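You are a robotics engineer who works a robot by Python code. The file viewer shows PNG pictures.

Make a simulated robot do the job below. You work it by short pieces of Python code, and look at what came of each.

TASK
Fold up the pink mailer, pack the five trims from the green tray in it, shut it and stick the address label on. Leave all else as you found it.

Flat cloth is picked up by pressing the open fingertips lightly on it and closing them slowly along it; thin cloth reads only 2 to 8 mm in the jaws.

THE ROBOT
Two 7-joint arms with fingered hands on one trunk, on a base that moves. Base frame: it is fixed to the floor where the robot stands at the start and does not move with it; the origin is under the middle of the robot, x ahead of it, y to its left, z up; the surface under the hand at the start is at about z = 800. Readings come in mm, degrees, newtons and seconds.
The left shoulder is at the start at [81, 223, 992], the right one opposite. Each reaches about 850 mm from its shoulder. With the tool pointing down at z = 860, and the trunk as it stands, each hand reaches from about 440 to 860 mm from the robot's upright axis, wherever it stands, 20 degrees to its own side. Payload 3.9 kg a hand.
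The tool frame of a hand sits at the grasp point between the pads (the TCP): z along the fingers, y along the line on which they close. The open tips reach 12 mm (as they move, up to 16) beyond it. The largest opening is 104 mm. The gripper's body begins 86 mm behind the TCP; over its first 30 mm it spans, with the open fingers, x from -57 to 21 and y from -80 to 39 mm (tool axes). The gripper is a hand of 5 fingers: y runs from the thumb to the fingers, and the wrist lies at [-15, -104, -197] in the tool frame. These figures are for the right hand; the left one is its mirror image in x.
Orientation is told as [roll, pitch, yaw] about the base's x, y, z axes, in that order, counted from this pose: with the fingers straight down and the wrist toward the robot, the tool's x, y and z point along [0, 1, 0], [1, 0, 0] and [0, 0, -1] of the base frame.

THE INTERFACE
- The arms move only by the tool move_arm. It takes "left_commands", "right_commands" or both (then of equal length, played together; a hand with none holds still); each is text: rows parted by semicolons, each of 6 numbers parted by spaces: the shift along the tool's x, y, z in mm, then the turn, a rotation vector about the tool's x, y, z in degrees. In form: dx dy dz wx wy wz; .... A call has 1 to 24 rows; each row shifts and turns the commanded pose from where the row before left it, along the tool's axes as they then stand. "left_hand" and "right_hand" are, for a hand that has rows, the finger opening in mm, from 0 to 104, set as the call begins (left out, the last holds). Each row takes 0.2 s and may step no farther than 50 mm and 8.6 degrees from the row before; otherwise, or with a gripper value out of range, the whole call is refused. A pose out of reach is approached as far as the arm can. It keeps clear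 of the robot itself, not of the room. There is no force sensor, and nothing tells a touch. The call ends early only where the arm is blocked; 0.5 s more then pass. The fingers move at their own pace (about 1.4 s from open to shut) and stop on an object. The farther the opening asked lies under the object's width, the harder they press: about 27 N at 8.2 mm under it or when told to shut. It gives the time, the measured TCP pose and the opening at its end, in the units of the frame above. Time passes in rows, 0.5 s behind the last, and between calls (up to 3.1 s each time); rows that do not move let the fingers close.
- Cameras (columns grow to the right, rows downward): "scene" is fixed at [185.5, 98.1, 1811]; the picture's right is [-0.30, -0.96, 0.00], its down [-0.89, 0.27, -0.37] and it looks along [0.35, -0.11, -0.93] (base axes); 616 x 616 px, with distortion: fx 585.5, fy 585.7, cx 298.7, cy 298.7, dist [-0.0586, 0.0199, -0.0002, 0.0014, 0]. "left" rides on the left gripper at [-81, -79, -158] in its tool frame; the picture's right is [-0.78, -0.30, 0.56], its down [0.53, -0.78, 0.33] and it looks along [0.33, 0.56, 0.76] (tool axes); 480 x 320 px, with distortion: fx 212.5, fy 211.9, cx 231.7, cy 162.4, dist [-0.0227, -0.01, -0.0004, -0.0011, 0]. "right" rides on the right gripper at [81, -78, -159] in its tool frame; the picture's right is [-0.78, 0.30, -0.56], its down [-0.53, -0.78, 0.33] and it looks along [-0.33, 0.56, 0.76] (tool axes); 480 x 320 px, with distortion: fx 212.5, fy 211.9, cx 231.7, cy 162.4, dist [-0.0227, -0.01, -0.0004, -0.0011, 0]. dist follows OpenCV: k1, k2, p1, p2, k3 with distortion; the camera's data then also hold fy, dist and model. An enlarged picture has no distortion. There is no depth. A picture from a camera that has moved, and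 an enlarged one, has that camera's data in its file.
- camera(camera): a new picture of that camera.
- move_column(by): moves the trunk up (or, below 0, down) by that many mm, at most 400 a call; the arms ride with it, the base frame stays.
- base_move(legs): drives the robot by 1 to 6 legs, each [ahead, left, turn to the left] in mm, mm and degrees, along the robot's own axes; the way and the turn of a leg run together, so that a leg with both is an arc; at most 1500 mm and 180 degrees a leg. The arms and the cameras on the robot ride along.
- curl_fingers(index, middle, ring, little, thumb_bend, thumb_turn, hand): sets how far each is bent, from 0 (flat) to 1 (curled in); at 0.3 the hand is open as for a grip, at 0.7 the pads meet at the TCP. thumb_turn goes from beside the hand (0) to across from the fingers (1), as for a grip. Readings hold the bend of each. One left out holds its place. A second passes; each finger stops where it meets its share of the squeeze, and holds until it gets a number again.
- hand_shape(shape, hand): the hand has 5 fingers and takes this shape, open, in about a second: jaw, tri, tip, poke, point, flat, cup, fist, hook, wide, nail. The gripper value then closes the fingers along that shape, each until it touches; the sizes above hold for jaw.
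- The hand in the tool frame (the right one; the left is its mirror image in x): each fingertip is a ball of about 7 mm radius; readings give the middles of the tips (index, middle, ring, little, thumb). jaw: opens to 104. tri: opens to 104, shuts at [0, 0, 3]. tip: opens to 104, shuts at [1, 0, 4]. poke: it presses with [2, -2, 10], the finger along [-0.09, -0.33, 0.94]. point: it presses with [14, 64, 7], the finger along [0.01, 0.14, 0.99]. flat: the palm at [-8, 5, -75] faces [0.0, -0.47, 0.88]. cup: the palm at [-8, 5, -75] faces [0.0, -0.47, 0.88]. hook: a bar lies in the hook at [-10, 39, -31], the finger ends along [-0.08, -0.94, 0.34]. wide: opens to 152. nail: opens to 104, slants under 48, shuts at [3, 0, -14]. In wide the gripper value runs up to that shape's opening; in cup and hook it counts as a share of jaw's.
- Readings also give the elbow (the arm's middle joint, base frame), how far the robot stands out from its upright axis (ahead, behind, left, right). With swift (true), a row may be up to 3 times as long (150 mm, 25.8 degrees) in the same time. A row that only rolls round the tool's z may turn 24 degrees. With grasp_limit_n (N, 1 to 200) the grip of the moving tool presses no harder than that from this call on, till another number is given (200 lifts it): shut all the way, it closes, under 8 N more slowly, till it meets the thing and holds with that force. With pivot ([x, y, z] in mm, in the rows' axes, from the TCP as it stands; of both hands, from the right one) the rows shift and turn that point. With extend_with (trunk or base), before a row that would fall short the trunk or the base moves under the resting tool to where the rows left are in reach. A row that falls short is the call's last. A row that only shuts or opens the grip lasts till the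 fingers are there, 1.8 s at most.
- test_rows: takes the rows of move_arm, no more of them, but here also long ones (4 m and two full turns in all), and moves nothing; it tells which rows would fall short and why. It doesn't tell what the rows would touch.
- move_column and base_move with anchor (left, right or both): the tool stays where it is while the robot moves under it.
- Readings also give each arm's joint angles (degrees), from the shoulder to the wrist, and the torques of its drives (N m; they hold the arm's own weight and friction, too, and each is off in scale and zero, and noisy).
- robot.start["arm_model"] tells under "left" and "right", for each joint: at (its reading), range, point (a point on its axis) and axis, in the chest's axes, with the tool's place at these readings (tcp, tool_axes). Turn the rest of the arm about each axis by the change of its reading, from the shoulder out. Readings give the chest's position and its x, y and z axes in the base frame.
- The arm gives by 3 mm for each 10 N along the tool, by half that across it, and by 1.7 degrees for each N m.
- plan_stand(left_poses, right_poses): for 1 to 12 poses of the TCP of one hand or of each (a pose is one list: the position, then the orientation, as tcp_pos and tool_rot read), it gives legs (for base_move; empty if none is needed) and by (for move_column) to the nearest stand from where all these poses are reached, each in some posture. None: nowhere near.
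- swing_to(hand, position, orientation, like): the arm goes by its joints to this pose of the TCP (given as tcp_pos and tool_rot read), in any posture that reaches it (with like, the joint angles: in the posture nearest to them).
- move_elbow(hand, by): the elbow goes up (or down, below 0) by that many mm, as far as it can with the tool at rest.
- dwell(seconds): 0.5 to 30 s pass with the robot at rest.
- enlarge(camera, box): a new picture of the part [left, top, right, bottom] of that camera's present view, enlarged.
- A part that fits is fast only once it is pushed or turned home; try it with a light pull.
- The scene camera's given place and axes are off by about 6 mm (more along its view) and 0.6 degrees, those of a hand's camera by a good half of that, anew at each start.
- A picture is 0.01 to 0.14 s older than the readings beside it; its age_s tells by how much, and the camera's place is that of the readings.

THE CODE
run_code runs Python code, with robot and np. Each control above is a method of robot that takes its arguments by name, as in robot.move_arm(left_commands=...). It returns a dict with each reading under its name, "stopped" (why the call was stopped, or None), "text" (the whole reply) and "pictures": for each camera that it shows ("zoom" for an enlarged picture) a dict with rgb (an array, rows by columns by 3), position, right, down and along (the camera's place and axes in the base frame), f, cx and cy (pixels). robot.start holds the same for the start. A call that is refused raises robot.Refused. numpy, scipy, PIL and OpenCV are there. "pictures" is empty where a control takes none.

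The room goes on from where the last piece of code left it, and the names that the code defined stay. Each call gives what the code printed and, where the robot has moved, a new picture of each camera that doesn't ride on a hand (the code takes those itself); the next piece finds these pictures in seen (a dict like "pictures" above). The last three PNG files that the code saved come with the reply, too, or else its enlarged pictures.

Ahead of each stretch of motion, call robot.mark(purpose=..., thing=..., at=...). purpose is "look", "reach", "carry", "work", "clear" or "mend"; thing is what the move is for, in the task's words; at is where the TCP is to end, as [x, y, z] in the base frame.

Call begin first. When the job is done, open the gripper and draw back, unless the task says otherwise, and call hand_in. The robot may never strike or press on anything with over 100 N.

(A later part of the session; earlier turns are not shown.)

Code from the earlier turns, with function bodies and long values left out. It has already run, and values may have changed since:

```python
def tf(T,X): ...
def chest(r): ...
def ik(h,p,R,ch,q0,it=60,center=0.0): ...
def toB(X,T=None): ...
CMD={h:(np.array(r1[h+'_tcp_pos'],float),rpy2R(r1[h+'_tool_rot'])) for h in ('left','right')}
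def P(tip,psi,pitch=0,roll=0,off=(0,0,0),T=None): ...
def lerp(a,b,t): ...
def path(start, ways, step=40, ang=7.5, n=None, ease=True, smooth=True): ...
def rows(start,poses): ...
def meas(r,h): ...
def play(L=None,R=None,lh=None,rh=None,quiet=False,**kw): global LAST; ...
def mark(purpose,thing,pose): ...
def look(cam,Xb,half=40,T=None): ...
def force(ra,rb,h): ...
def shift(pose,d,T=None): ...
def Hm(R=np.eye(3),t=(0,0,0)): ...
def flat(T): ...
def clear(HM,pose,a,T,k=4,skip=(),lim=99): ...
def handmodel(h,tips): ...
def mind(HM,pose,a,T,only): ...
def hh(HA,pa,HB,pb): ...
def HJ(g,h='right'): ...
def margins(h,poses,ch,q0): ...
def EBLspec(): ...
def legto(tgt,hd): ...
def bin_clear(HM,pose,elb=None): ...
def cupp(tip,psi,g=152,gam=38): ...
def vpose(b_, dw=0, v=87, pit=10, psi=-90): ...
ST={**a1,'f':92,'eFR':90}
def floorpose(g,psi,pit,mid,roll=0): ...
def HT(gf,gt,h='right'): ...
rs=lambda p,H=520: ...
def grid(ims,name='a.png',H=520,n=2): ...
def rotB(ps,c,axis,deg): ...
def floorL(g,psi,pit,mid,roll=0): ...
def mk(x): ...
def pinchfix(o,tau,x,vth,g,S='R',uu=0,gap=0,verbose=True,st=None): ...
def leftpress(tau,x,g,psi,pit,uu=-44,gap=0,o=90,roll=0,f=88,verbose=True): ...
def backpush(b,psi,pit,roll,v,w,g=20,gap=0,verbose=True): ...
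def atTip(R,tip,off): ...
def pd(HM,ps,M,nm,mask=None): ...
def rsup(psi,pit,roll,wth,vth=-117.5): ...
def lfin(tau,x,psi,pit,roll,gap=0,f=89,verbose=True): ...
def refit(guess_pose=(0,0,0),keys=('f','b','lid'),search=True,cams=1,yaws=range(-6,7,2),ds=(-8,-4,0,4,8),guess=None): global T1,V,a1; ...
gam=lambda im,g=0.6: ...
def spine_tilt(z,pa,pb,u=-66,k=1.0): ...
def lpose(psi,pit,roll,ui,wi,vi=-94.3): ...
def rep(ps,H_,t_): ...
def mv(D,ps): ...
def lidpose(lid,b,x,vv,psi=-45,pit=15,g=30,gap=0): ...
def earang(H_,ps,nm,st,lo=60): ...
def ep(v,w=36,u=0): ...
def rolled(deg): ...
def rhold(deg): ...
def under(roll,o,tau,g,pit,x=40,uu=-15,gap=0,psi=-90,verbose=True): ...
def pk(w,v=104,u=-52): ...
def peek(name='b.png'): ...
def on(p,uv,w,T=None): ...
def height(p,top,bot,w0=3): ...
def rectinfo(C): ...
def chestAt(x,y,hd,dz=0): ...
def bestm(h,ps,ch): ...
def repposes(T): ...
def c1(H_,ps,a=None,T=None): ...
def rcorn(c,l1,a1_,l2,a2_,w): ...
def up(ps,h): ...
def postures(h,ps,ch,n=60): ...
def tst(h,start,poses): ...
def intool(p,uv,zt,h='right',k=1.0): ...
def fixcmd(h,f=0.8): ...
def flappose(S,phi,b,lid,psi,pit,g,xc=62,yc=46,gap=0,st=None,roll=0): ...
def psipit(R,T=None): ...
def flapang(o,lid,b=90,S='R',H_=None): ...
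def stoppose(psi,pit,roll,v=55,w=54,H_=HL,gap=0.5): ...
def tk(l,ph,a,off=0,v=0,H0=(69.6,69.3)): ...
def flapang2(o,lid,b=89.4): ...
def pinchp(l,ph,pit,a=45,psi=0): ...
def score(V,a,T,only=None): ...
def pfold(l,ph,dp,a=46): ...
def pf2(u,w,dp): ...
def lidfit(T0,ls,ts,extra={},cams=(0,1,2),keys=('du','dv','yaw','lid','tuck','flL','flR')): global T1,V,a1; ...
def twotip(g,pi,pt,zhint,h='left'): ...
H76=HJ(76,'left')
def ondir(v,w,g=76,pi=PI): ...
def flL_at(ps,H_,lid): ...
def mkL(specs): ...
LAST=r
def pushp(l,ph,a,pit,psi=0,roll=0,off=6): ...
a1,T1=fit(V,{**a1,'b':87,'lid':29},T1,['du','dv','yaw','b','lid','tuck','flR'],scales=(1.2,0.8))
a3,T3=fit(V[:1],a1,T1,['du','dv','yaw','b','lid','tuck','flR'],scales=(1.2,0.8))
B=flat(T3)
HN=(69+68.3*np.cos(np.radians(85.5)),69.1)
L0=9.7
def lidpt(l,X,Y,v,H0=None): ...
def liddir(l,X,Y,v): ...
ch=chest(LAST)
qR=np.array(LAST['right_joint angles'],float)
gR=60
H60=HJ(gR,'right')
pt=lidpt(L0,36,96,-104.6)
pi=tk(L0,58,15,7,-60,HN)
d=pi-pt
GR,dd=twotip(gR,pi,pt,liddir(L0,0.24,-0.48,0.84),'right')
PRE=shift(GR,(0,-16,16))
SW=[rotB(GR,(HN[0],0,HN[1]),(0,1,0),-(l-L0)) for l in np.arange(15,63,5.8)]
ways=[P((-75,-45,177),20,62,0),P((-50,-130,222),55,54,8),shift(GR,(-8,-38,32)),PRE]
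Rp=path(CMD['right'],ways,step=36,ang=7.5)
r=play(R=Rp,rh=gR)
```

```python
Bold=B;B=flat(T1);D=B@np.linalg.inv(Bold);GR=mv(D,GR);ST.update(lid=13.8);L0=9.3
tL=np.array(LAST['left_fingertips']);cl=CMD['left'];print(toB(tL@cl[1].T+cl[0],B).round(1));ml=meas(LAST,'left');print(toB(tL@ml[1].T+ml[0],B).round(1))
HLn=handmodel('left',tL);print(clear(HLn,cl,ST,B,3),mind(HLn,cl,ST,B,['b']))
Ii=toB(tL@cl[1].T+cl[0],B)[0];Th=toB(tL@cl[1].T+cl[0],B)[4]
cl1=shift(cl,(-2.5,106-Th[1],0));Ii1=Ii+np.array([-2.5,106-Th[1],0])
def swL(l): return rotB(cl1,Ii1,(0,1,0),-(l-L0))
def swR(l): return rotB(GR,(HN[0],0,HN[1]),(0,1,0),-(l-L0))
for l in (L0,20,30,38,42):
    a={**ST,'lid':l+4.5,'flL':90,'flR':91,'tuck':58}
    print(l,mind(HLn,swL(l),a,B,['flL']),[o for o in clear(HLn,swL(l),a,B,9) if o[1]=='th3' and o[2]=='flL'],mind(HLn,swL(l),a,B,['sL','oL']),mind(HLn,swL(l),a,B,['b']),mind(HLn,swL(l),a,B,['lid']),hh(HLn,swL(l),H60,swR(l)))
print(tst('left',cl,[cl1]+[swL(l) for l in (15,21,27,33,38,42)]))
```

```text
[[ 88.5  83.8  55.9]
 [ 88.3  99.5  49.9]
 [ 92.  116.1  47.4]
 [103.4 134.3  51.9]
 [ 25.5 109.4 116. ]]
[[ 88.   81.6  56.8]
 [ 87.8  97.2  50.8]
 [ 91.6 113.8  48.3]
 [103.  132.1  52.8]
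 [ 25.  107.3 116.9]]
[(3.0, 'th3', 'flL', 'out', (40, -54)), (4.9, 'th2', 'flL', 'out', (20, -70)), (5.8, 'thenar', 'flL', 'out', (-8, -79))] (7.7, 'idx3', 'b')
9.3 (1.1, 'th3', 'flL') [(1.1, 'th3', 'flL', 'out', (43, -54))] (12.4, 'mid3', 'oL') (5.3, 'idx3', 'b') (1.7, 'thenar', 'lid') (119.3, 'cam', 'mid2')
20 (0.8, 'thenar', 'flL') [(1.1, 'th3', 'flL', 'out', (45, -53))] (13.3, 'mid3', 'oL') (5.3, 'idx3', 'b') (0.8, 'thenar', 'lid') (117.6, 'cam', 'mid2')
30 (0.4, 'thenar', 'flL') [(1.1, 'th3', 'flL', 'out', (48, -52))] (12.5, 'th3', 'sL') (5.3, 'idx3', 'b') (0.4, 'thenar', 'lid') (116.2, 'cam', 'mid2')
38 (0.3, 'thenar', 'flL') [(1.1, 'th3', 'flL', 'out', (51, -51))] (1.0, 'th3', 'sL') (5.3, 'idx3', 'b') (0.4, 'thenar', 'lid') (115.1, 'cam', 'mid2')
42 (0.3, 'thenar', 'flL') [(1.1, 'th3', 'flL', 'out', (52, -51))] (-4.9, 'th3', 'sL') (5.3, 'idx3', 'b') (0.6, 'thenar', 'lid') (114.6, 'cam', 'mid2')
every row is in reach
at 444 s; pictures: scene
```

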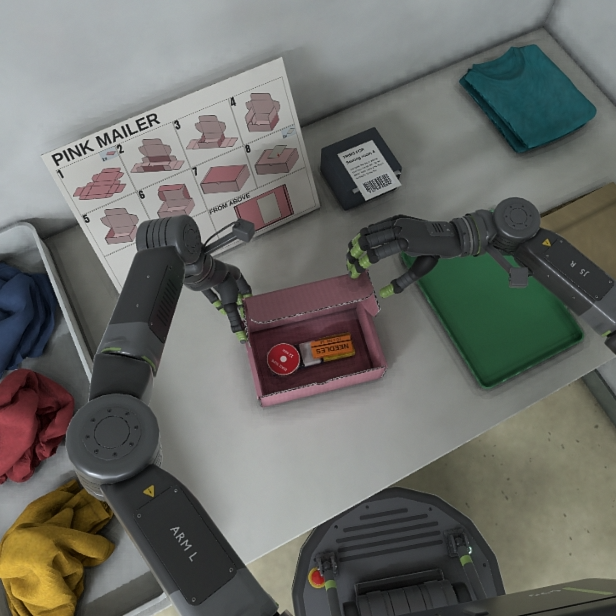

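```python
Th1=Th+np.array([-2.5,106-Th[1],0]);ax=(Ii1-Th1)/np.linalg.norm(Ii1-Th1)
for s in (10,-10):
    c2=rotB(cl1,Th1,ax,s);print(s,mind(HLn,c2,ST,B,['lid']),mind(HLn,c2,ST,B,['b']))
cand=[rotB(cl1,Th1,ax,s) for s in (10,-10)];cl2=max(cand,key=lambda c:mind(HLn,c,ST,B,['lid'])[0])
def swL(l): return rotB(cl2,Ii1,(0,1,0),-0.7*(l-L0))
for l in (L0,20,30,40):
    a={**ST,'lid':l+4.5,'flL':90,'flR':91,'tuck':58}
    print(l,clear(HLn,swL(l),a,B,4),mind(HLn,swL(l),a,B,['sL','oL']))
ls=(12,16,20.5,25,28)
Lp=[lerp(cl,cl2,0.4),lerp(cl,cl2,0.8),cl2]+[swL(l) for l in ls]
Rp=[lerp(CMD['right'],GR,0.45),lerp(CMD['right'],GR,0.82),GR]+[up(swR(l),-1.5) for l in ls]
print(tst('left',cl,Lp+[swL(34),swL(40)]),tst('right',CMD['right'],Rp))
```

```text
10 (-6.8, 'thenar', 'lid') (5.3, 'idx3', 'b')
-10 (10.1, 'thenar', 'lid') (3.6, 'mid3', 'b')
9.3 [(1.1, 'th3', 'flL', 'out', (43, -54)), (3.6, 'mid3', 'b', 'out', (48, 95)), (5.3, 'idx3', 'b', 'out', (56, 80)), (6.6, 'th2', 'flL', 'out', (22, -69))] (8.4, 'ring3', 'oL')
20 [(1.1, 'th3', 'flL', 'out', (42, -55)), (4.6, 'mid3', 'b', 'out', (48, 95)), (5.3, 'idx3', 'b', 'out', (56, 80)), (6.6, 'th2', 'flL', 'out', (20, -69))] (9.9, 'ring3', 'oL')
30 [(1.1, 'th3', 'flL', 'out', (41, -57)), (5.3, 'idx3', 'b', 'out', (56, 80)), (5.6, 'mid3', 'b', 'out', (47, 95)), (6.6, 'th2', 'flL', 'out', (18, -69))] (11.4, 'ring3', 'oL')
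40 [(1.1, 'th3', 'flL', 'out', (40, -59)), (5.3, 'idx3', 'b', 'out', (56, 80)), (6.6, 'mid3', 'b', 'out', (48, 95)), (6.6, 'th2', 'flL', 'out', (17, -70))] (11.4, 'th3', 'sL')
every row is in reach every row is in reach
at 444 s; pictures: scene
```

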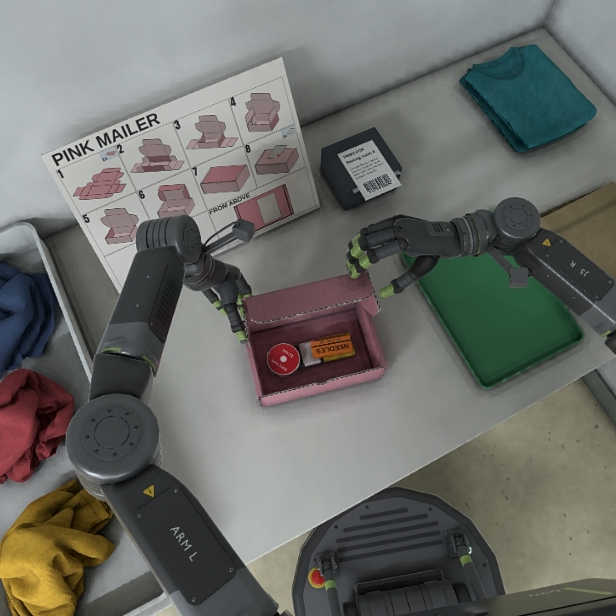

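```python
cl2b=shift(cl2,(0,3.4,0))
Lp=[lerp(cl,cl2b,0.5),cl2b,lerp(cl2b,cl2,0.5)]+[swL(l) for l in ls]
mark('work','lid of the mailer',swR(62))
rA=LAST
r=play(L=Lp,R=Rp)
print(force(rA,r,'right'))
lidfit(B@Hm(t=(0,0,2.2)),range(20,40,3),(53,60,67,74),extra={'flR':90,'flL':90},keys=('du','dv','yaw','b','lid','tuck'))
zs=[look('right',[45,-100,75],45),look('scene',[20,102,100],55),look('scene',[10,-102,100],55)]
grid([z['rgb'] for z in zs],'g3.png',440,3)
```

```text
t 446.3 stopped None
  left tcpB [48.8 97.5 78.5] err [-2.  -0.3 -0.6] [ 0.1 -0.  -0.1] gap 73.9 idx [83.9 80.1 55.3] mid [83.5 94.8 47.3] thb [  9.4 106.8  99.6] 
    q [85.5, 46.9, -101.7, 69.9, 115.2, -60.8, 19.7] tq [17.14, 0.68, 7.19, -1.52, 0.76, 0.15, -0.06]
  right tcpB [  0.  -83.3 167.4] err [ 0.4 -0.1  1.5] [ 0.  -0.1  0.1] gap 60.1 idx [ -2.4 -55.5 195.7] mid [ 13.6 -56.8 194.9] thb [  -3.2 -104.   136.1] 
    q [52.2, 24.3, -57.3, 76.0, -41.4, 51.7, 96.9] tq [15.31, 0.54, 4.38, 3.07, 0.08, -0.14, -0.14]
[ 0.  -1.4  6.3]
[(1024, 35, 53), (992, 35, 74), (991, 35, 60), (990, 35, 67)]
{'du': -0.9, 'dv': 0.3, 'yaw': -0.1, 'b': 89.1, 'lid': 28.2, 'tuck': 58.0} inl 0.61
pose in B [-0.9  0.3  2.2] [ 0.   0.  -0.1]
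at 446 s; pictures: scene, a.png, g3.png
```

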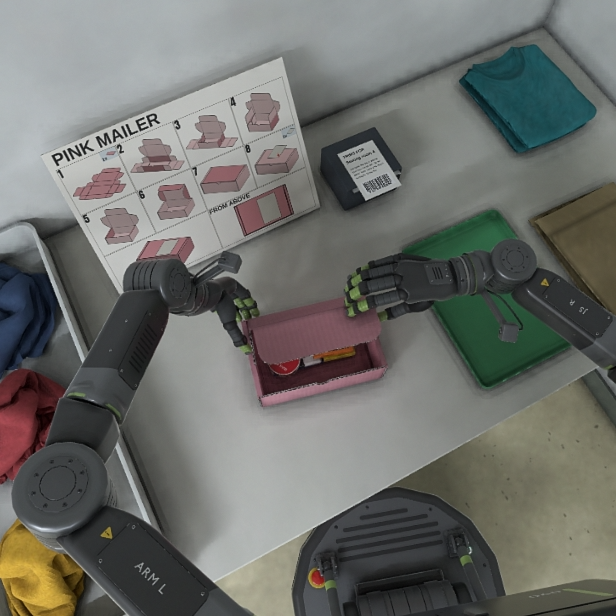

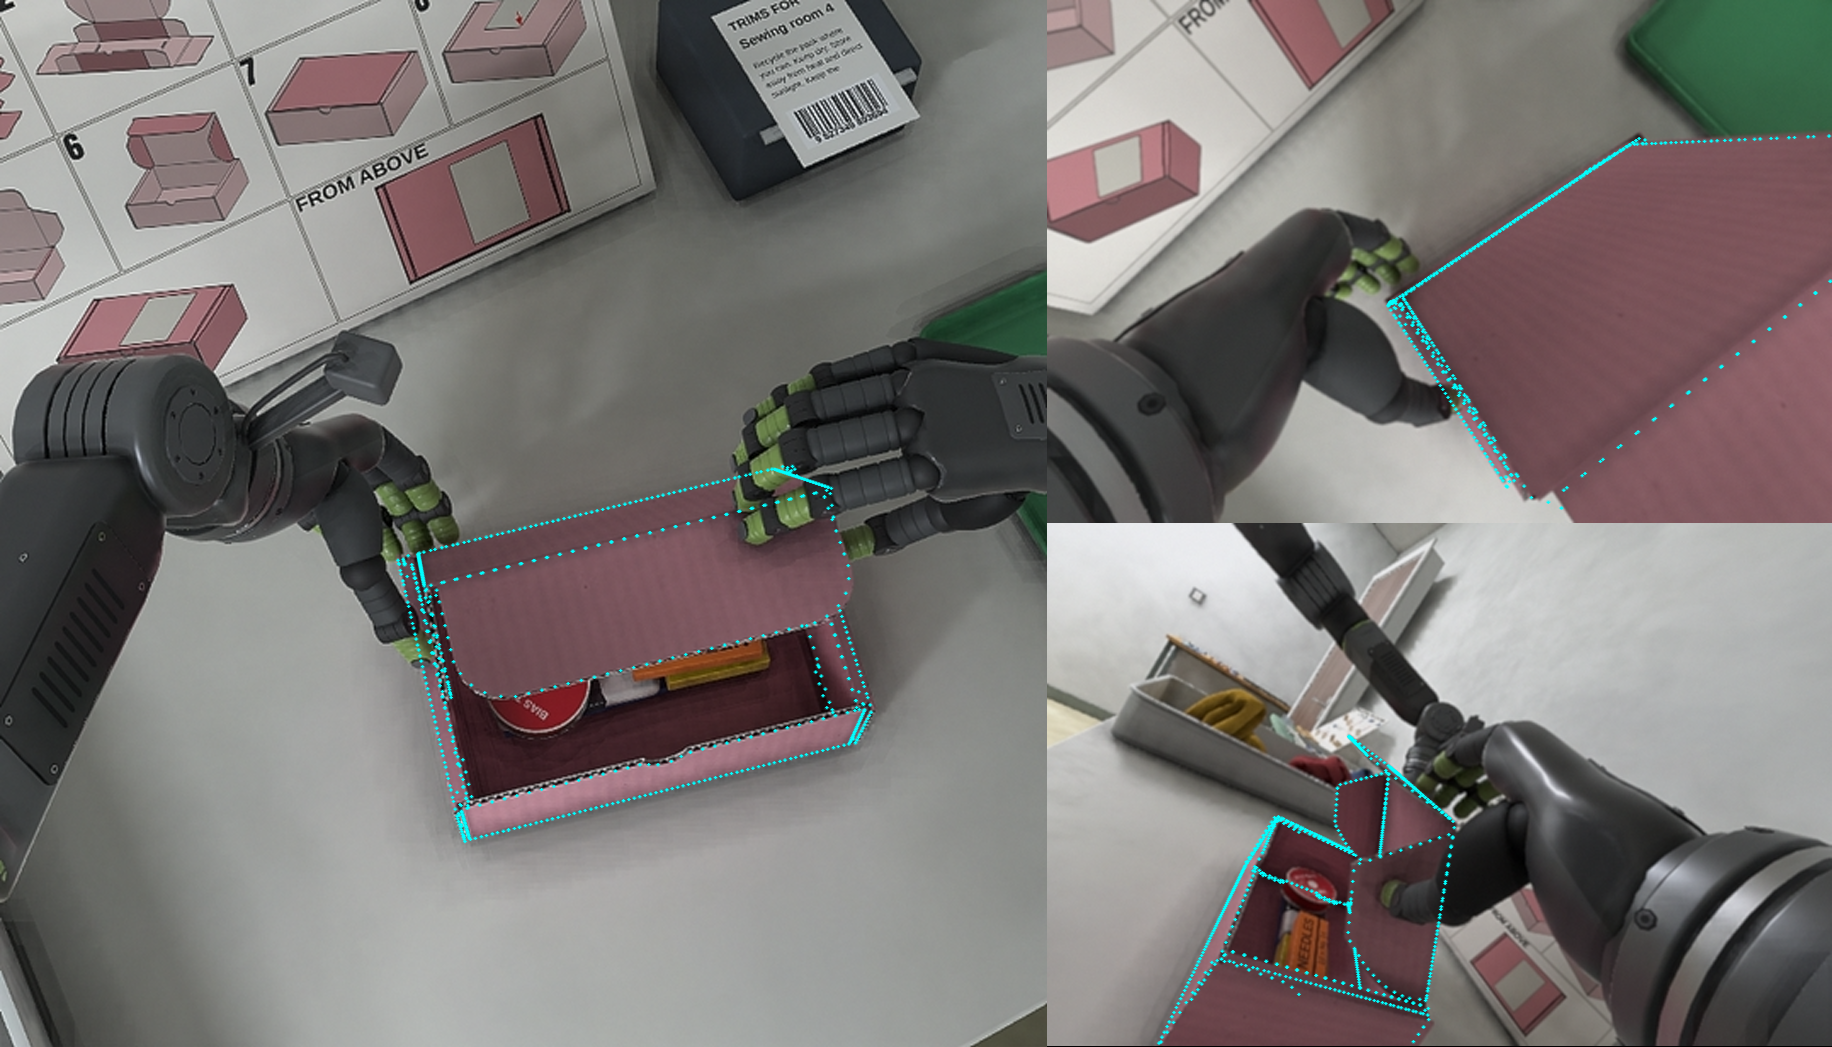

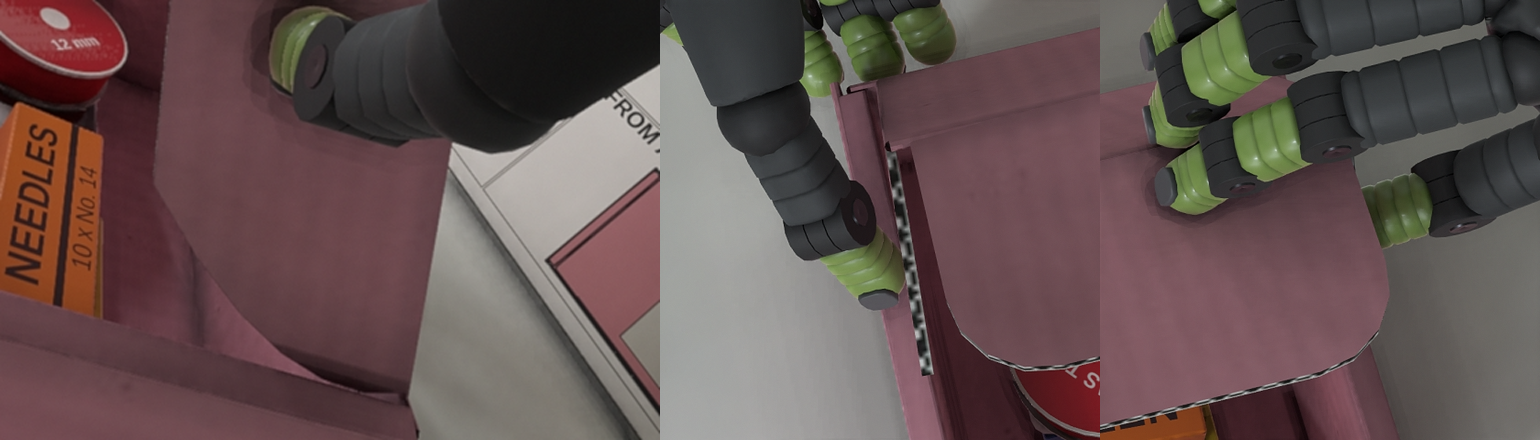

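```python
HN=(69.8,69.3);cR=CMD['right'];L1=27.3
def swR(l): return rotB(cR,(HN[0],0,HN[1]),(0,1,0),-(l-L1))
ls=(31,36,40,42)
r=play(L=[shift(swL(l),(-1*min(i+1,3),0,0)) for i,l in enumerate(ls)],R=[swR(l) for l in ls])
print(force(rA,r,'right'))
lidfit(B@Hm(t=(0,0,2.2)),range(34,52,3),(53,60,67,74),extra={'flR':90,'flL':90,'b':89},keys=('du','dv','yaw','b','lid','tuck'))
zs=[look('right',[30,-100,75],45),look('scene',[0,102,90],55),look('left',[20,102,80],55)]
grid([z['rgb'] for z in zs],'g3.png',440,3)
```

```text
t 447.7 stopped None
  left tcpB [43.6 98.6 73.2] err [-0.9  0.8  0.5] [-0.   0.2  0. ] gap 77.0 idx [82.1 81.2 56.2] mid [83.  95.9 48.2] thb [  1.2 107.9  87.4] 
    q [85.4, 53.0, -102.4, 81.5, 107.3, -49.5, 23.6] tq [16.02, 1.63, 7.41, -0.97, 0.51, 0.26, -0.07]
  right tcpB [-23.3 -82.8 146.3] err [-0.7  0.5  1.3] [ 0.4 -0.4  0. ] gap 59.1 idx [-33.3 -56.4 172.1] mid [-16.7 -57.6 175.2] thb [ -18.5 -102.2  117.2] 
    q [45.2, 26.1, -54.3, 82.6, -44.3, 49.8, 81.7] tq [14.13, 0.92, 4.32, 3.06, 0.04, -0.42, -0.07]
[-0.7 -2.4  7.2]
[(1097, 43, 60), (1078, 43, 53), (1072, 43, 74), (1071, 43, 67)]
{'du': 0.4, 'dv': 0.6, 'yaw': -0.0, 'b': 90.2, 'lid': 41.1, 'tuck': 62.3} inl 0.64
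pose in B [0.4 0.6 2.2] [ 0.  0. -0.]
at 448 s; pictures: scene, a.png, g3.png
```

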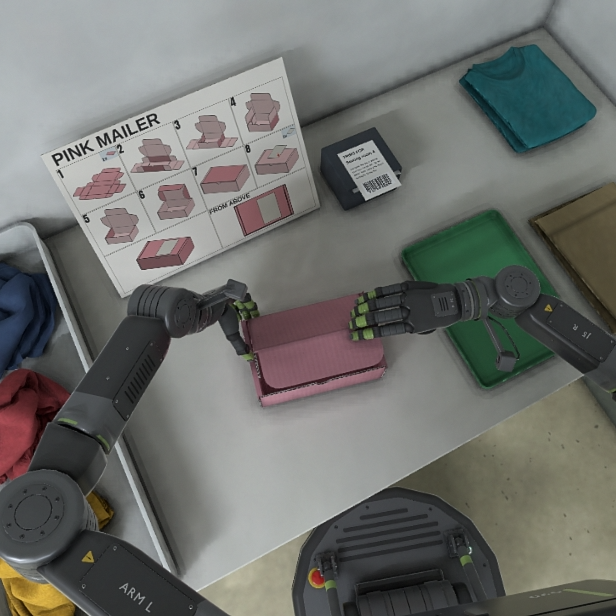

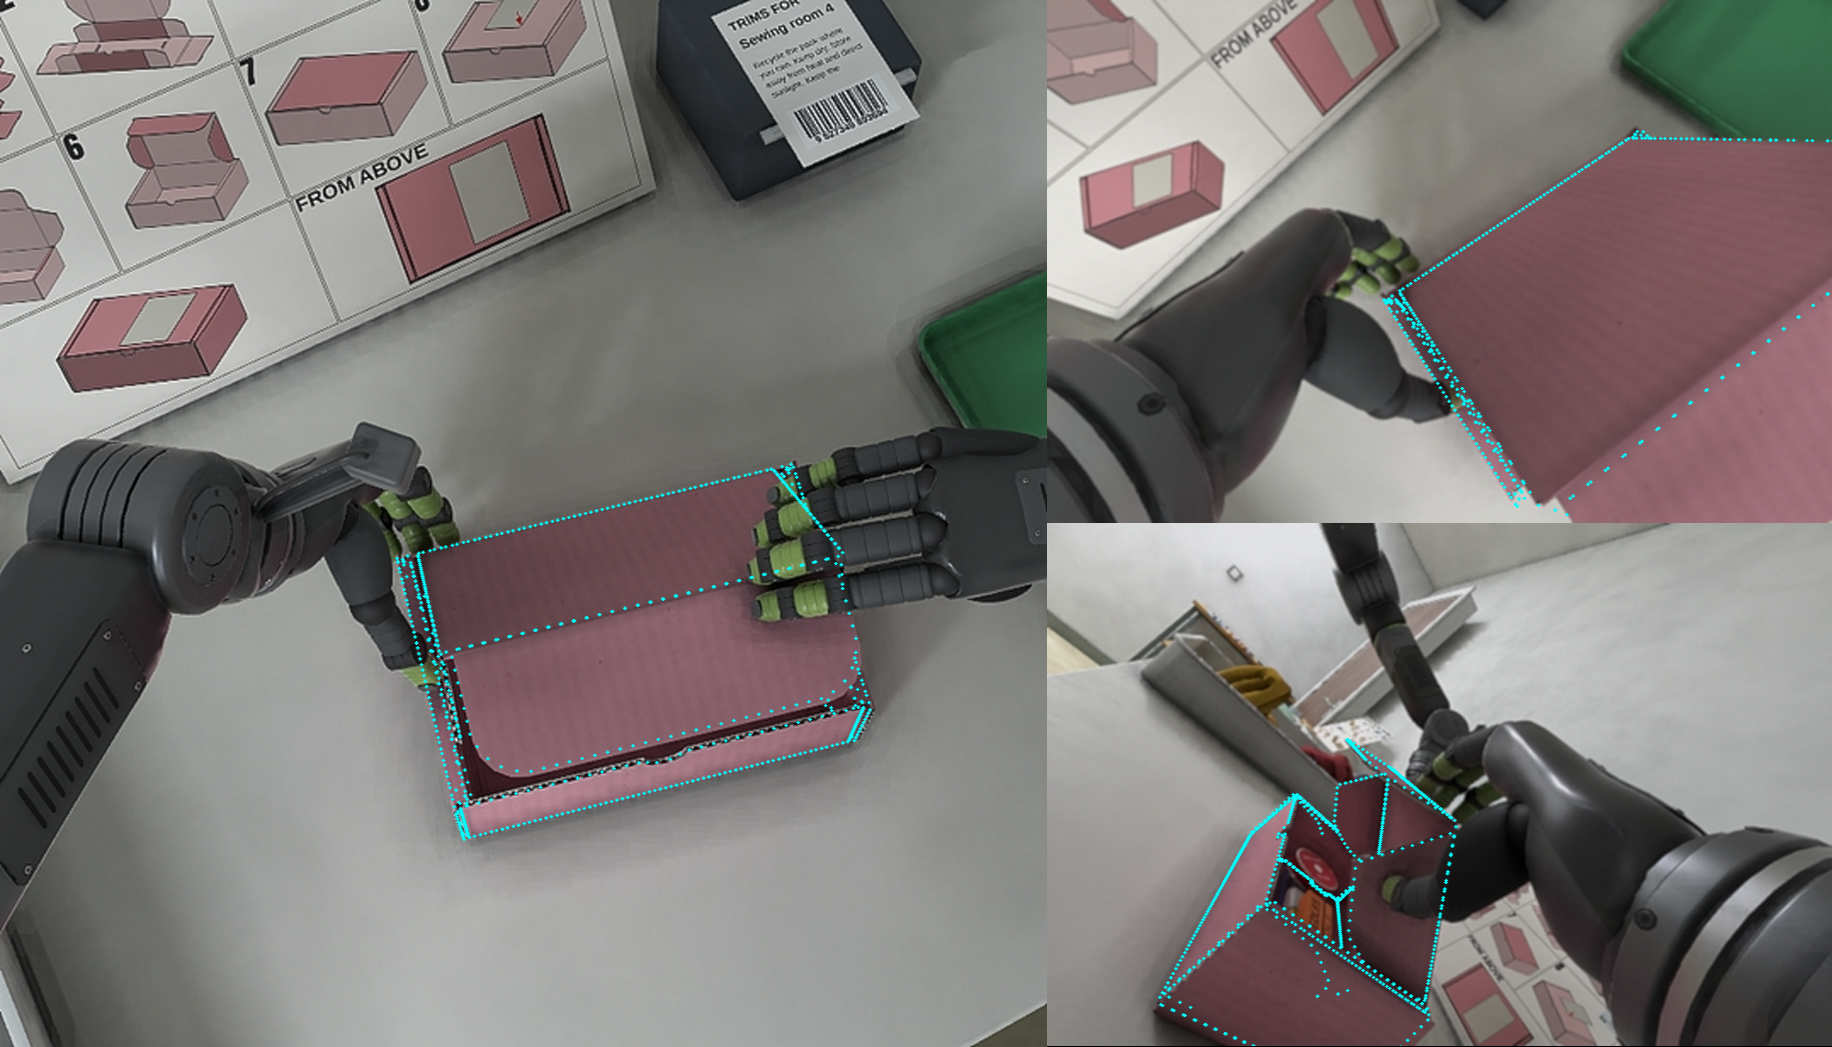

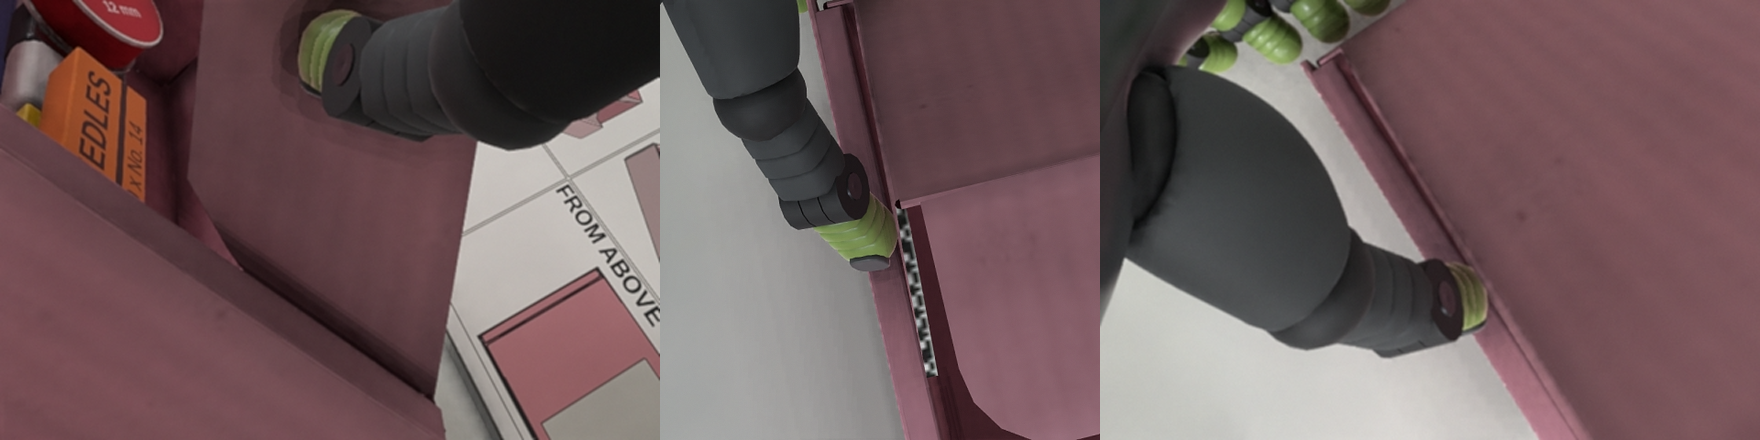

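```python
B=flat(T1);ST.update(b=90,lid=41.3,tuck=60,flL=88,flR=88,f=90.5);HN=(69.,69.3);cR=CMD['right'];L1=41.3
def swR(l): return rotB(cR,(HN[0],0,HN[1]),(0,1,0),-(l-L1))
ch=chest(LAST);qR=np.array(LAST['right_joint angles'],float);qL=np.array(LAST['left_joint angles'],float)
PI=np.array([77.5,34,56.]);pt=lidpt(53,-8,70,0);pt[1]=PI[1]+np.sqrt(90.5**2-(pt[0]-PI[0])**2-(pt[2]-PI[2])**2)
HOLD,dd=twotip(76,PI,pt,(-0.77,-0.25,-0.58));print(pt.round(),dd,clear(H76,HOLD,{**ST,'lid':53},B,4),margins('left',[HOLD],ch,qL))
cl=CMD['left']
w1=shift(lerp(cl,shift(HOLD,(4,55,6)),0.35),(0,5,0));w2=shift(HOLD,(4,52,8));w3=shift(HOLD,(3,14,5))
Lp=path(cl,[w1,w2,w3,HOLD],step=18,ang=7)
lsq=list(np.linspace(41.3,58,5)[1:])+[58]*(len(Lp)-4)
for ps,l in zip(Lp,lsq): print(round(l),toB((ps[0]+ps[1]@np.array([0,-45.5,3]))[None],B)[0].round(),c1(H76,ps,{**ST,'lid':l}),mind(H60,swR(l),ST,B,['sR','oR']),hh(H76,ps,H60,swR(l)))
print(tst('left',cl,Lp))
# right regrip
H42=HJ(42,'right');TT_=H42[0][int(np.where(np.array(H42[2])=='th3')[0][-1])];VT=2
def thp(l,ph,a,pit,off=6.5,psi=0): return P(tk(l,ph,a,off,VT,HN),psi,pit,0,off=TT_)
SS=[(54,55,41,15,8),(54,80,39,20,6.5),(57,100,37,24,6),(63,108,36,24.5,5.5),(70,104,34,25,5.5)]
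TK=[thp(*s) for s in SS]
for s,ps in zip(SS,TK): print(s,toB(ps[0][None],B)[0].round(),[o[:3] for o in clear(H42,ps,{**ST,'lid':s[0],'tuck':s[1]},B,4)],hh(H42,ps,H76,HOLD))
print(margins('right',TK,ch,[39.5,-3.3,-93.2,91.0,-67.2,-89.4,85.7]))
```

```text
[ 18.  63. 118.] 0.7030701237628278 [(0.0, 'mid3', 'b', 'out', (48, 49)), (0.2, 'th3', 'lid', 'out', (70, 62)), (1.1, 'idx3', 'b', 'out', (55, 34)), (3.1, 'ring3', 'b', 'out', (44, 66))] [35]
45 [  4. 111.  93.] (5.4, 'th3', 'flL') (30.2, 'th3', 'sR') (169.6, 'cam', 'ring2')
50 [  9. 115. 103.] (6.5, 'idx3', 'b') (23.6, 'th3', 'sR') (173.7, 'th3', 'mid3')
54 [ 14. 115. 113.] (5.6, 'mid3', 'b') (16.8, 'th3', 'sR') (172.0, 'th3', 'mid3')
58 [ 20. 113. 123.] (4.1, 'mid3', 'b') (9.9, 'th3', 'sR') (170.9, 'th3', 'mid3')
58 [ 21. 100. 124.] (3.6, 'mid3', 'b') (9.9, 'th3', 'sR') (158.4, 'th3', 'mid3')
58 [ 20.  84. 123.] (3.1, 'mid3', 'b') (9.9, 'th3', 'sR') (143.9, 'th3', 'mid3')
58 [ 18.  68. 120.] (1.3, 'mid3', 'b') (9.9, 'th3', 'sR') (129.8, 'th3', 'mid3')
58 [ 17.  63. 117.] (0.0, 'mid3', 'b') (9.9, 'th3', 'sR') (124.5, 'th3', 'mid3')
every row is in reach
(54, 55, 41, 15, 8) [-53.   2. 152.] [(0.1, 'th3', 'tuck'), (7.0, 'mid3', 'lid'), (7.3, 'idx3', 'lid'), (8.6, 'mid3', 'tuck')] (65.4, 'idx3', 'th3')
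(54, 80, 39, 20, 6.5) [-45.   2. 138.] [(-1.4, 'th3', 'tuck'), (1.8, 'mid3', 'lid'), (2.0, 'idx3', 'lid'), (4.9, 'ring3', 'lid')] (56.5, 'idx3', 'th3')
(57, 100, 37, 24, 6) [-38.   2. 125.] [(-1.9, 'th3', 'tuck'), (2.2, 'mid3', 'lid'), (2.4, 'idx3', 'lid'), (5.2, 'ring3', 'lid')] (49.7, 'idx3', 'th3')
(63, 108, 36, 24.5, 5.5) [-36.   2. 110.] [(-2.4, 'th3', 'tuck'), (0.4, 'mid3', 'lid'), (0.6, 'idx3', 'lid'), (3.7, 'ring3', 'lid')] (45.5, 'idx2', 'th3')
(70, 104, 34, 25, 5.5) [-40.   2.  96.] [(-2.4, 'mid3', 'lid'), (-2.4, 'th3', 'tuck'), (-2.1, 'idx3', 'lid'), (1.1, 'ring3', 'lid')] (45.1, 'idx2', 'th3')
[11, 14, 15, 16, 16]
at 448 s; pictures: scene
```

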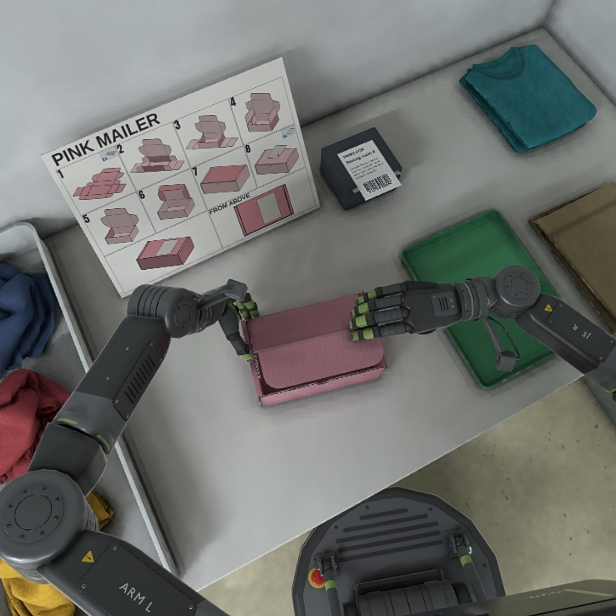

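```python
w2=shift(HOLD,(7,52,8));w3=shift(HOLD,(6,14,5))
Lp=path(cl,[w1,w2,w3,shift(HOLD,(0.5,0,0))],step=18,ang=7)
Rp=[swR(l) for l in (45,50,55,58)]
r=play(L=Lp,R=Rp)
print(force(rA,r,'right'))
lidfit(B@Hm(t=(0,0,2.2)),range(49,66,3),(53,60,67,74),keys=('du','dv','yaw','b','lid','tuck'))
```

```text
t 450.1 stopped None
  left tcpB [49.9 50.2 87.4] err [-0.4 -1.7  0. ] [-0.  -0.2  0.2] gap 74.4 idx [77.6 32.3 56. ] mid [77.1 47.1 48.6] thb [ 16.6  61.1 119.3] 
    q [85.0, 32.0, -101.0, 52.4, 119.3, -77.3, 19.1] tq [18.55, 0.88, 5.71, -0.46, 0.86, -0.58, -0.07]
  right tcpB [-42.3 -83.6 114.9] err [-1.6  0.3 -0.5] [0.4 0.1 0.1] gap 60.1 idx [-59.8 -56.5 138.1] mid [-45.2 -58.  144.6] thb [ -28.1 -103.5   86.9] 
    q [37.5, 26.4, -51.1, 85.9, -47.5, 50.1, 63.1] tq [13.55, 1.49, 4.88, 4.52, 0.48, -0.39, 0.0]
[ 0.7 -1.5  5. ]
[(869, 61, 60), (834, 61, 53), (833, 61, 67), (827, 61, 74)]
{'du': 1.9, 'dv': -0.3, 'yaw': 0.1, 'b': 89.6, 'lid': 61.7, 'tuck': 58.8} inl 0.57
pose in B [ 1.9 -0.3  2.2] [0.  0.  0.1]
at 450 s; pictures: scene, a.png
```

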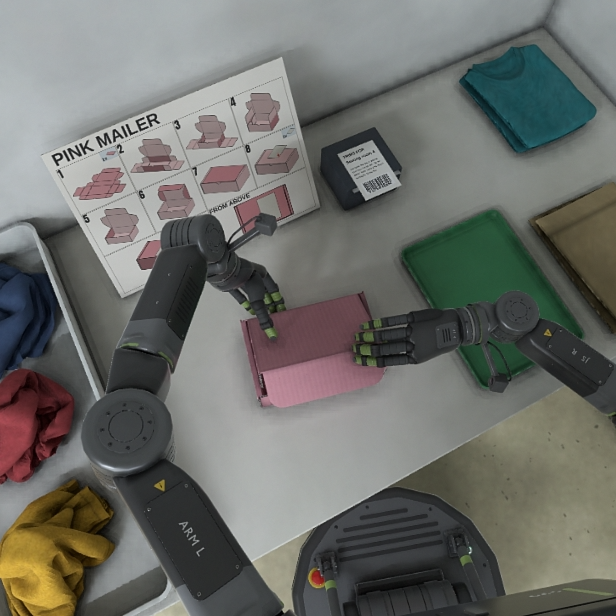

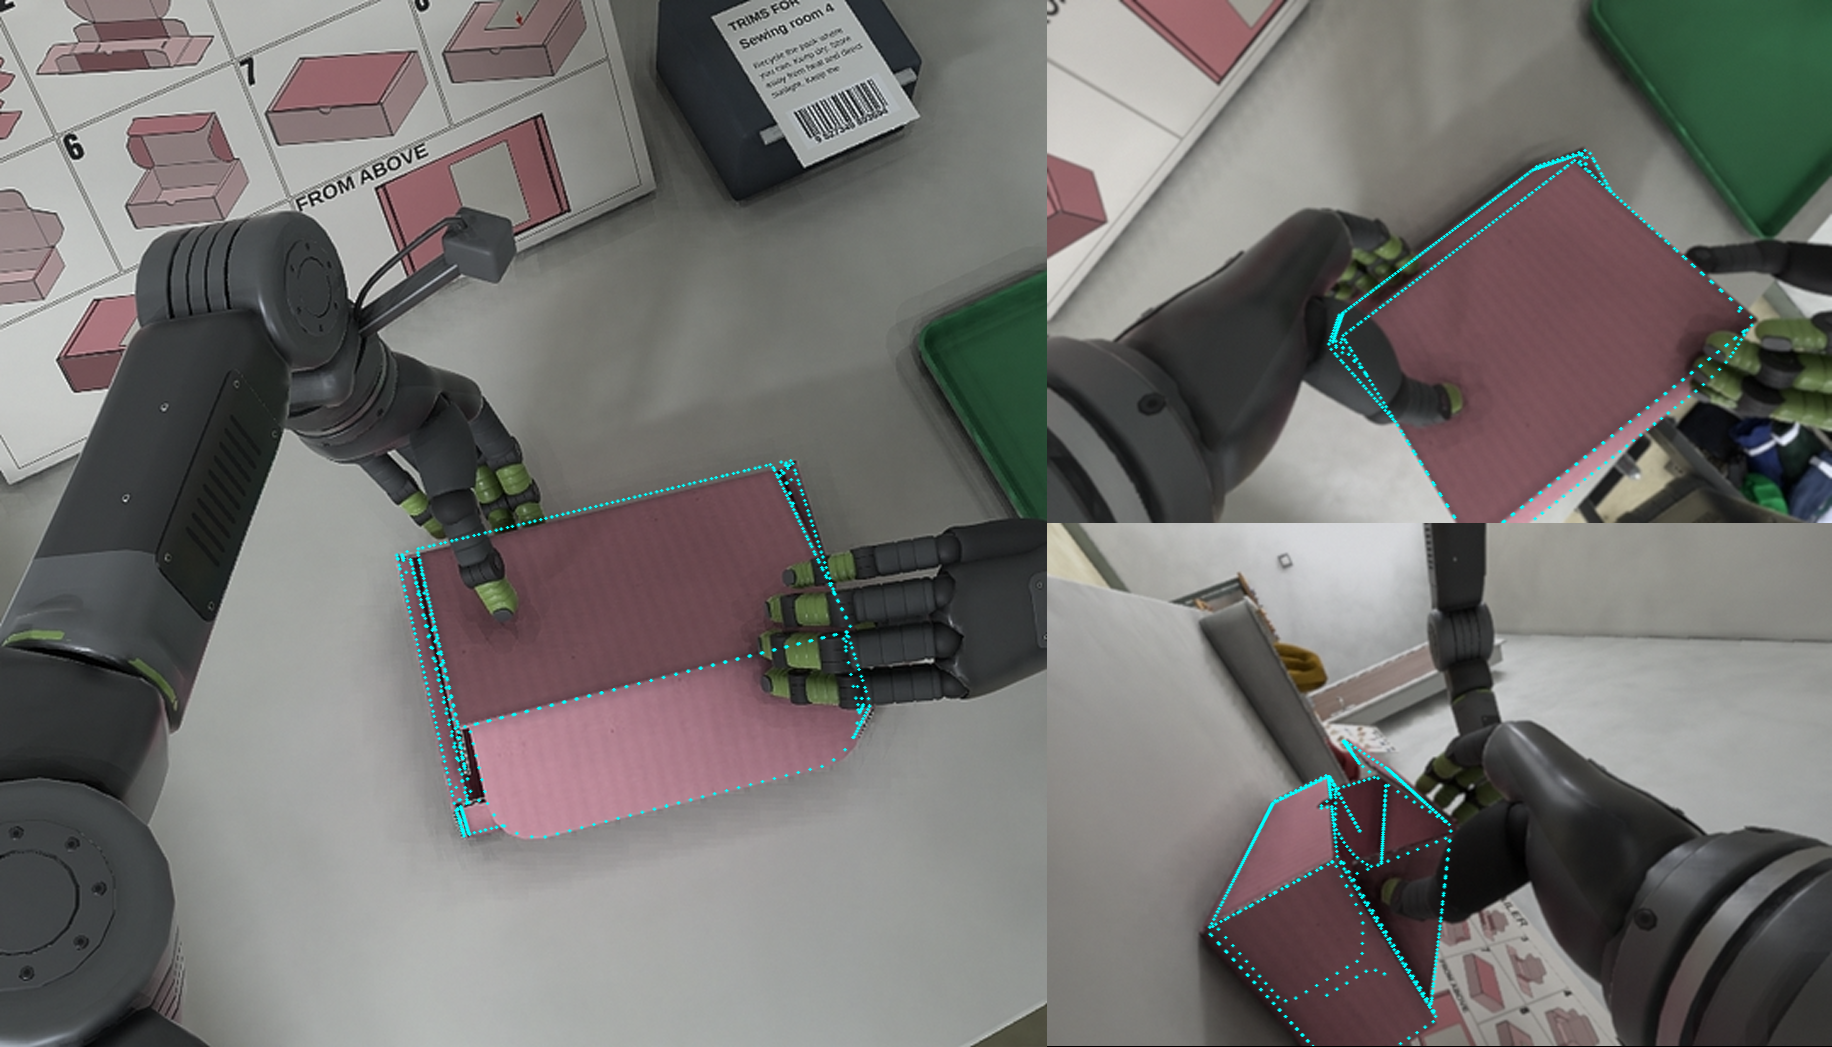

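```python
Bold=B;B=flat(T1);ST.update(b=89.6,lid=61,tuck=58);HN=(69.5,69.3)
TK=[thp(*s) for s in SS];HOV=up(TK[0],24)
cR=CMD['right'];print(psipit(cR[1]))
def mixR(ps,f,R1): return (ps,lerp((ps,cR[1]),(ps,R1),f)[1])
ways=[shift(cR,(-5,-17,22)),mixR(tf(B,[-55,-105,188]),0.35,HOV[1]),mixR(tf(B,[-58,-45,198]),0.75,HOV[1]),HOV]
Rp=path(cR,ways,step=32,ang=7.8)
for ps in Rp: print(toB(ps[0][None],B)[0].round(),c1(H42,ps,{**ST,'lid':52,'tuck':53}),c1(H60,ps,{**ST,'lid':52,'tuck':53}),hh(H60,ps,H76,CMD['left']))
print(len(Rp),robot.test_rows(right_commands=rows(cR,Rp+path(HOV,TK,step=15)))['text'][:500])
```

```text
(np.float64(86.2), 44.8, -28.9)
[-46. -94. 130.] (-6.2, 'idx3', 'tuck') (-1.6, 'idx3', 'tuck') (138.7, 'mid3', 'th3')
[ -49. -101.  145.] (7.2, 'idx3', 'tuck') (14.1, 'idx3', 'tuck') (149.1, 'mid3', 'th3')
[ -50. -102.  156.] (16.2, 'th3', 'flR') (21.0, 'th3', 'flR') (152.5, 'mid3', 'th3')
[ -52. -103.  166.] (21.7, 'th3', 'flR') (25.8, 'th3', 'flR') (156.1, 'idx3', 'th3')
[ -53. -104.  176.] (23.2, 'th3', 'tuck') (28.8, 'th3', 'tuck') (159.5, 'idx3', 'th3')
[ -55. -104.  185.] (26.6, 'th3', 'tuck') (30.2, 'th3', 'tuck') (162.1, 'idx3', 'th3')
[-55. -96. 189.] (23.5, 'th3', 'tuck') (25.0, 'th3', 'tuck') (156.5, 'idx3', 'th3')
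[-56. -86. 191.] (20.0, 'th3', 'tuck') (18.9, 'th3', 'tuck') (147.9, 'idx3', 'th2')
[-56. -75. 193.] (21.6, 'th3', 'tuck') (18.0, 'th3', 'tuck') (139.6, 'idx3', 'th2')
[-57. -65. 195.] (25.3, 'th3', 'tuck') (22.1, 'th3', 'tuck') (131.8, 'idx3', 'th2')
[-58. -54. 196.] (29.1, 'th3', 'tuck') (26.5, 'th3', 'tuck') (124.6, 'idx3', 'th2')
[-58. -43. 196.] (30.9, 'th3', 'tuck') (28.9, 'th3', 'tuck') (116.1, 'idx3', 'th2')
[-56. -30. 191.] (27.3, 'th3', 'tuck') (26.0, 'th3', 'tuck') (103.4, 'idx3', 'th2')
[-55. -17. 185.] (22.9, 'th3', 'tuck') (22.2, 'th3', 'tuck') (90.5, 'idx3', 'th2')
[-53.  -3. 179.] (18.5, 'th3', 'tuck') (18.4, 'th3', 'tuck') (78.0, 'idx3', 'th2')
[-53.   2. 176.] (16.7, 'th3', 'tuck') (16.8, 'th3', 'tuck') (73.2, 'idx3', 'th2')
16 every row is in reach
right fingertips at the last pose, as now bent (base frame): [[466.0, -1.0, 910.0], [464.0, -18.0, 910.0], [457.0, -33.0, 911.0], [453.0, -49.0, 923.0], [397.0, -3.0, 879.0]]
at 450 s; pictures: scene
```

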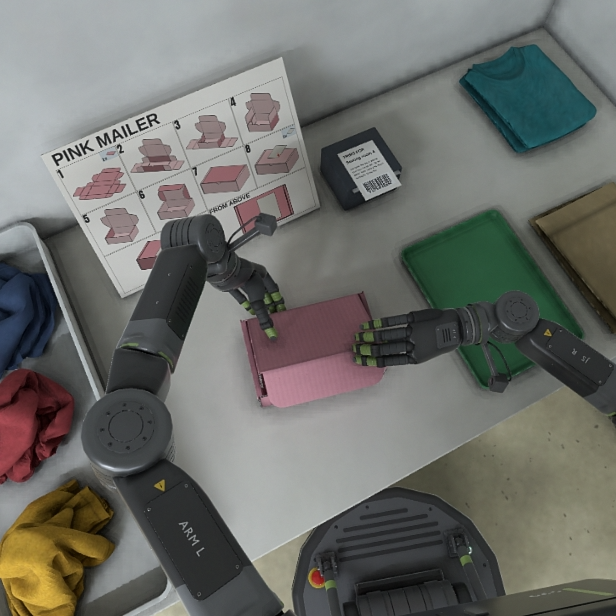

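```python
mark('reach','tuck of the mailer lid',TK[0])
r=play(R=Rp[:2],quiet=True)
r=play(R=Rp[2:],rh=42)
print(r['right_fingertips'])
lidfit(B@Hm(t=(0,0,2.2)),range(43,64,3),(47,53,60),keys=('du','dv','yaw','b','lid','tuck'))
```

```text
t 456.0 stopped None
  right tcpB [-53.2   4.  175. ] err [-0.6  2.  -1.1] [ 0.   0.1 -0.2] gap 41.4 idx [-25.1  10.7 178.6] mid [-25.5  -7.7 178.7] thb [-80.3   4.8 164.8] 
    q [89.2, -4.4, -97.3, 103.1, 35.4, -96.1, 103.1] tq [16.08, -0.42, 6.7, 0.63, -1.03, -0.26, 0.02]
[[6.8, 28.1, 3.7], [-11.6, 27.8, 3.6], [-26.9, 28.2, -0.2], [-43.6, 30.8, -12.4], [0.7, -28.8, 2.9]]
[(574, 55, 60), (573, 55, 53), (570, 55, 47), (542, 58, 53)]
{'du': -4.1, 'dv': -1.2, 'yaw': 1.1, 'b': 91.3, 'lid': 51.5, 'tuck': 73.0} inl 0.61
pose in B [-4.1 -1.2  2.2] [0.  0.  1.1]
at 456 s; pictures: scene, a.png
```

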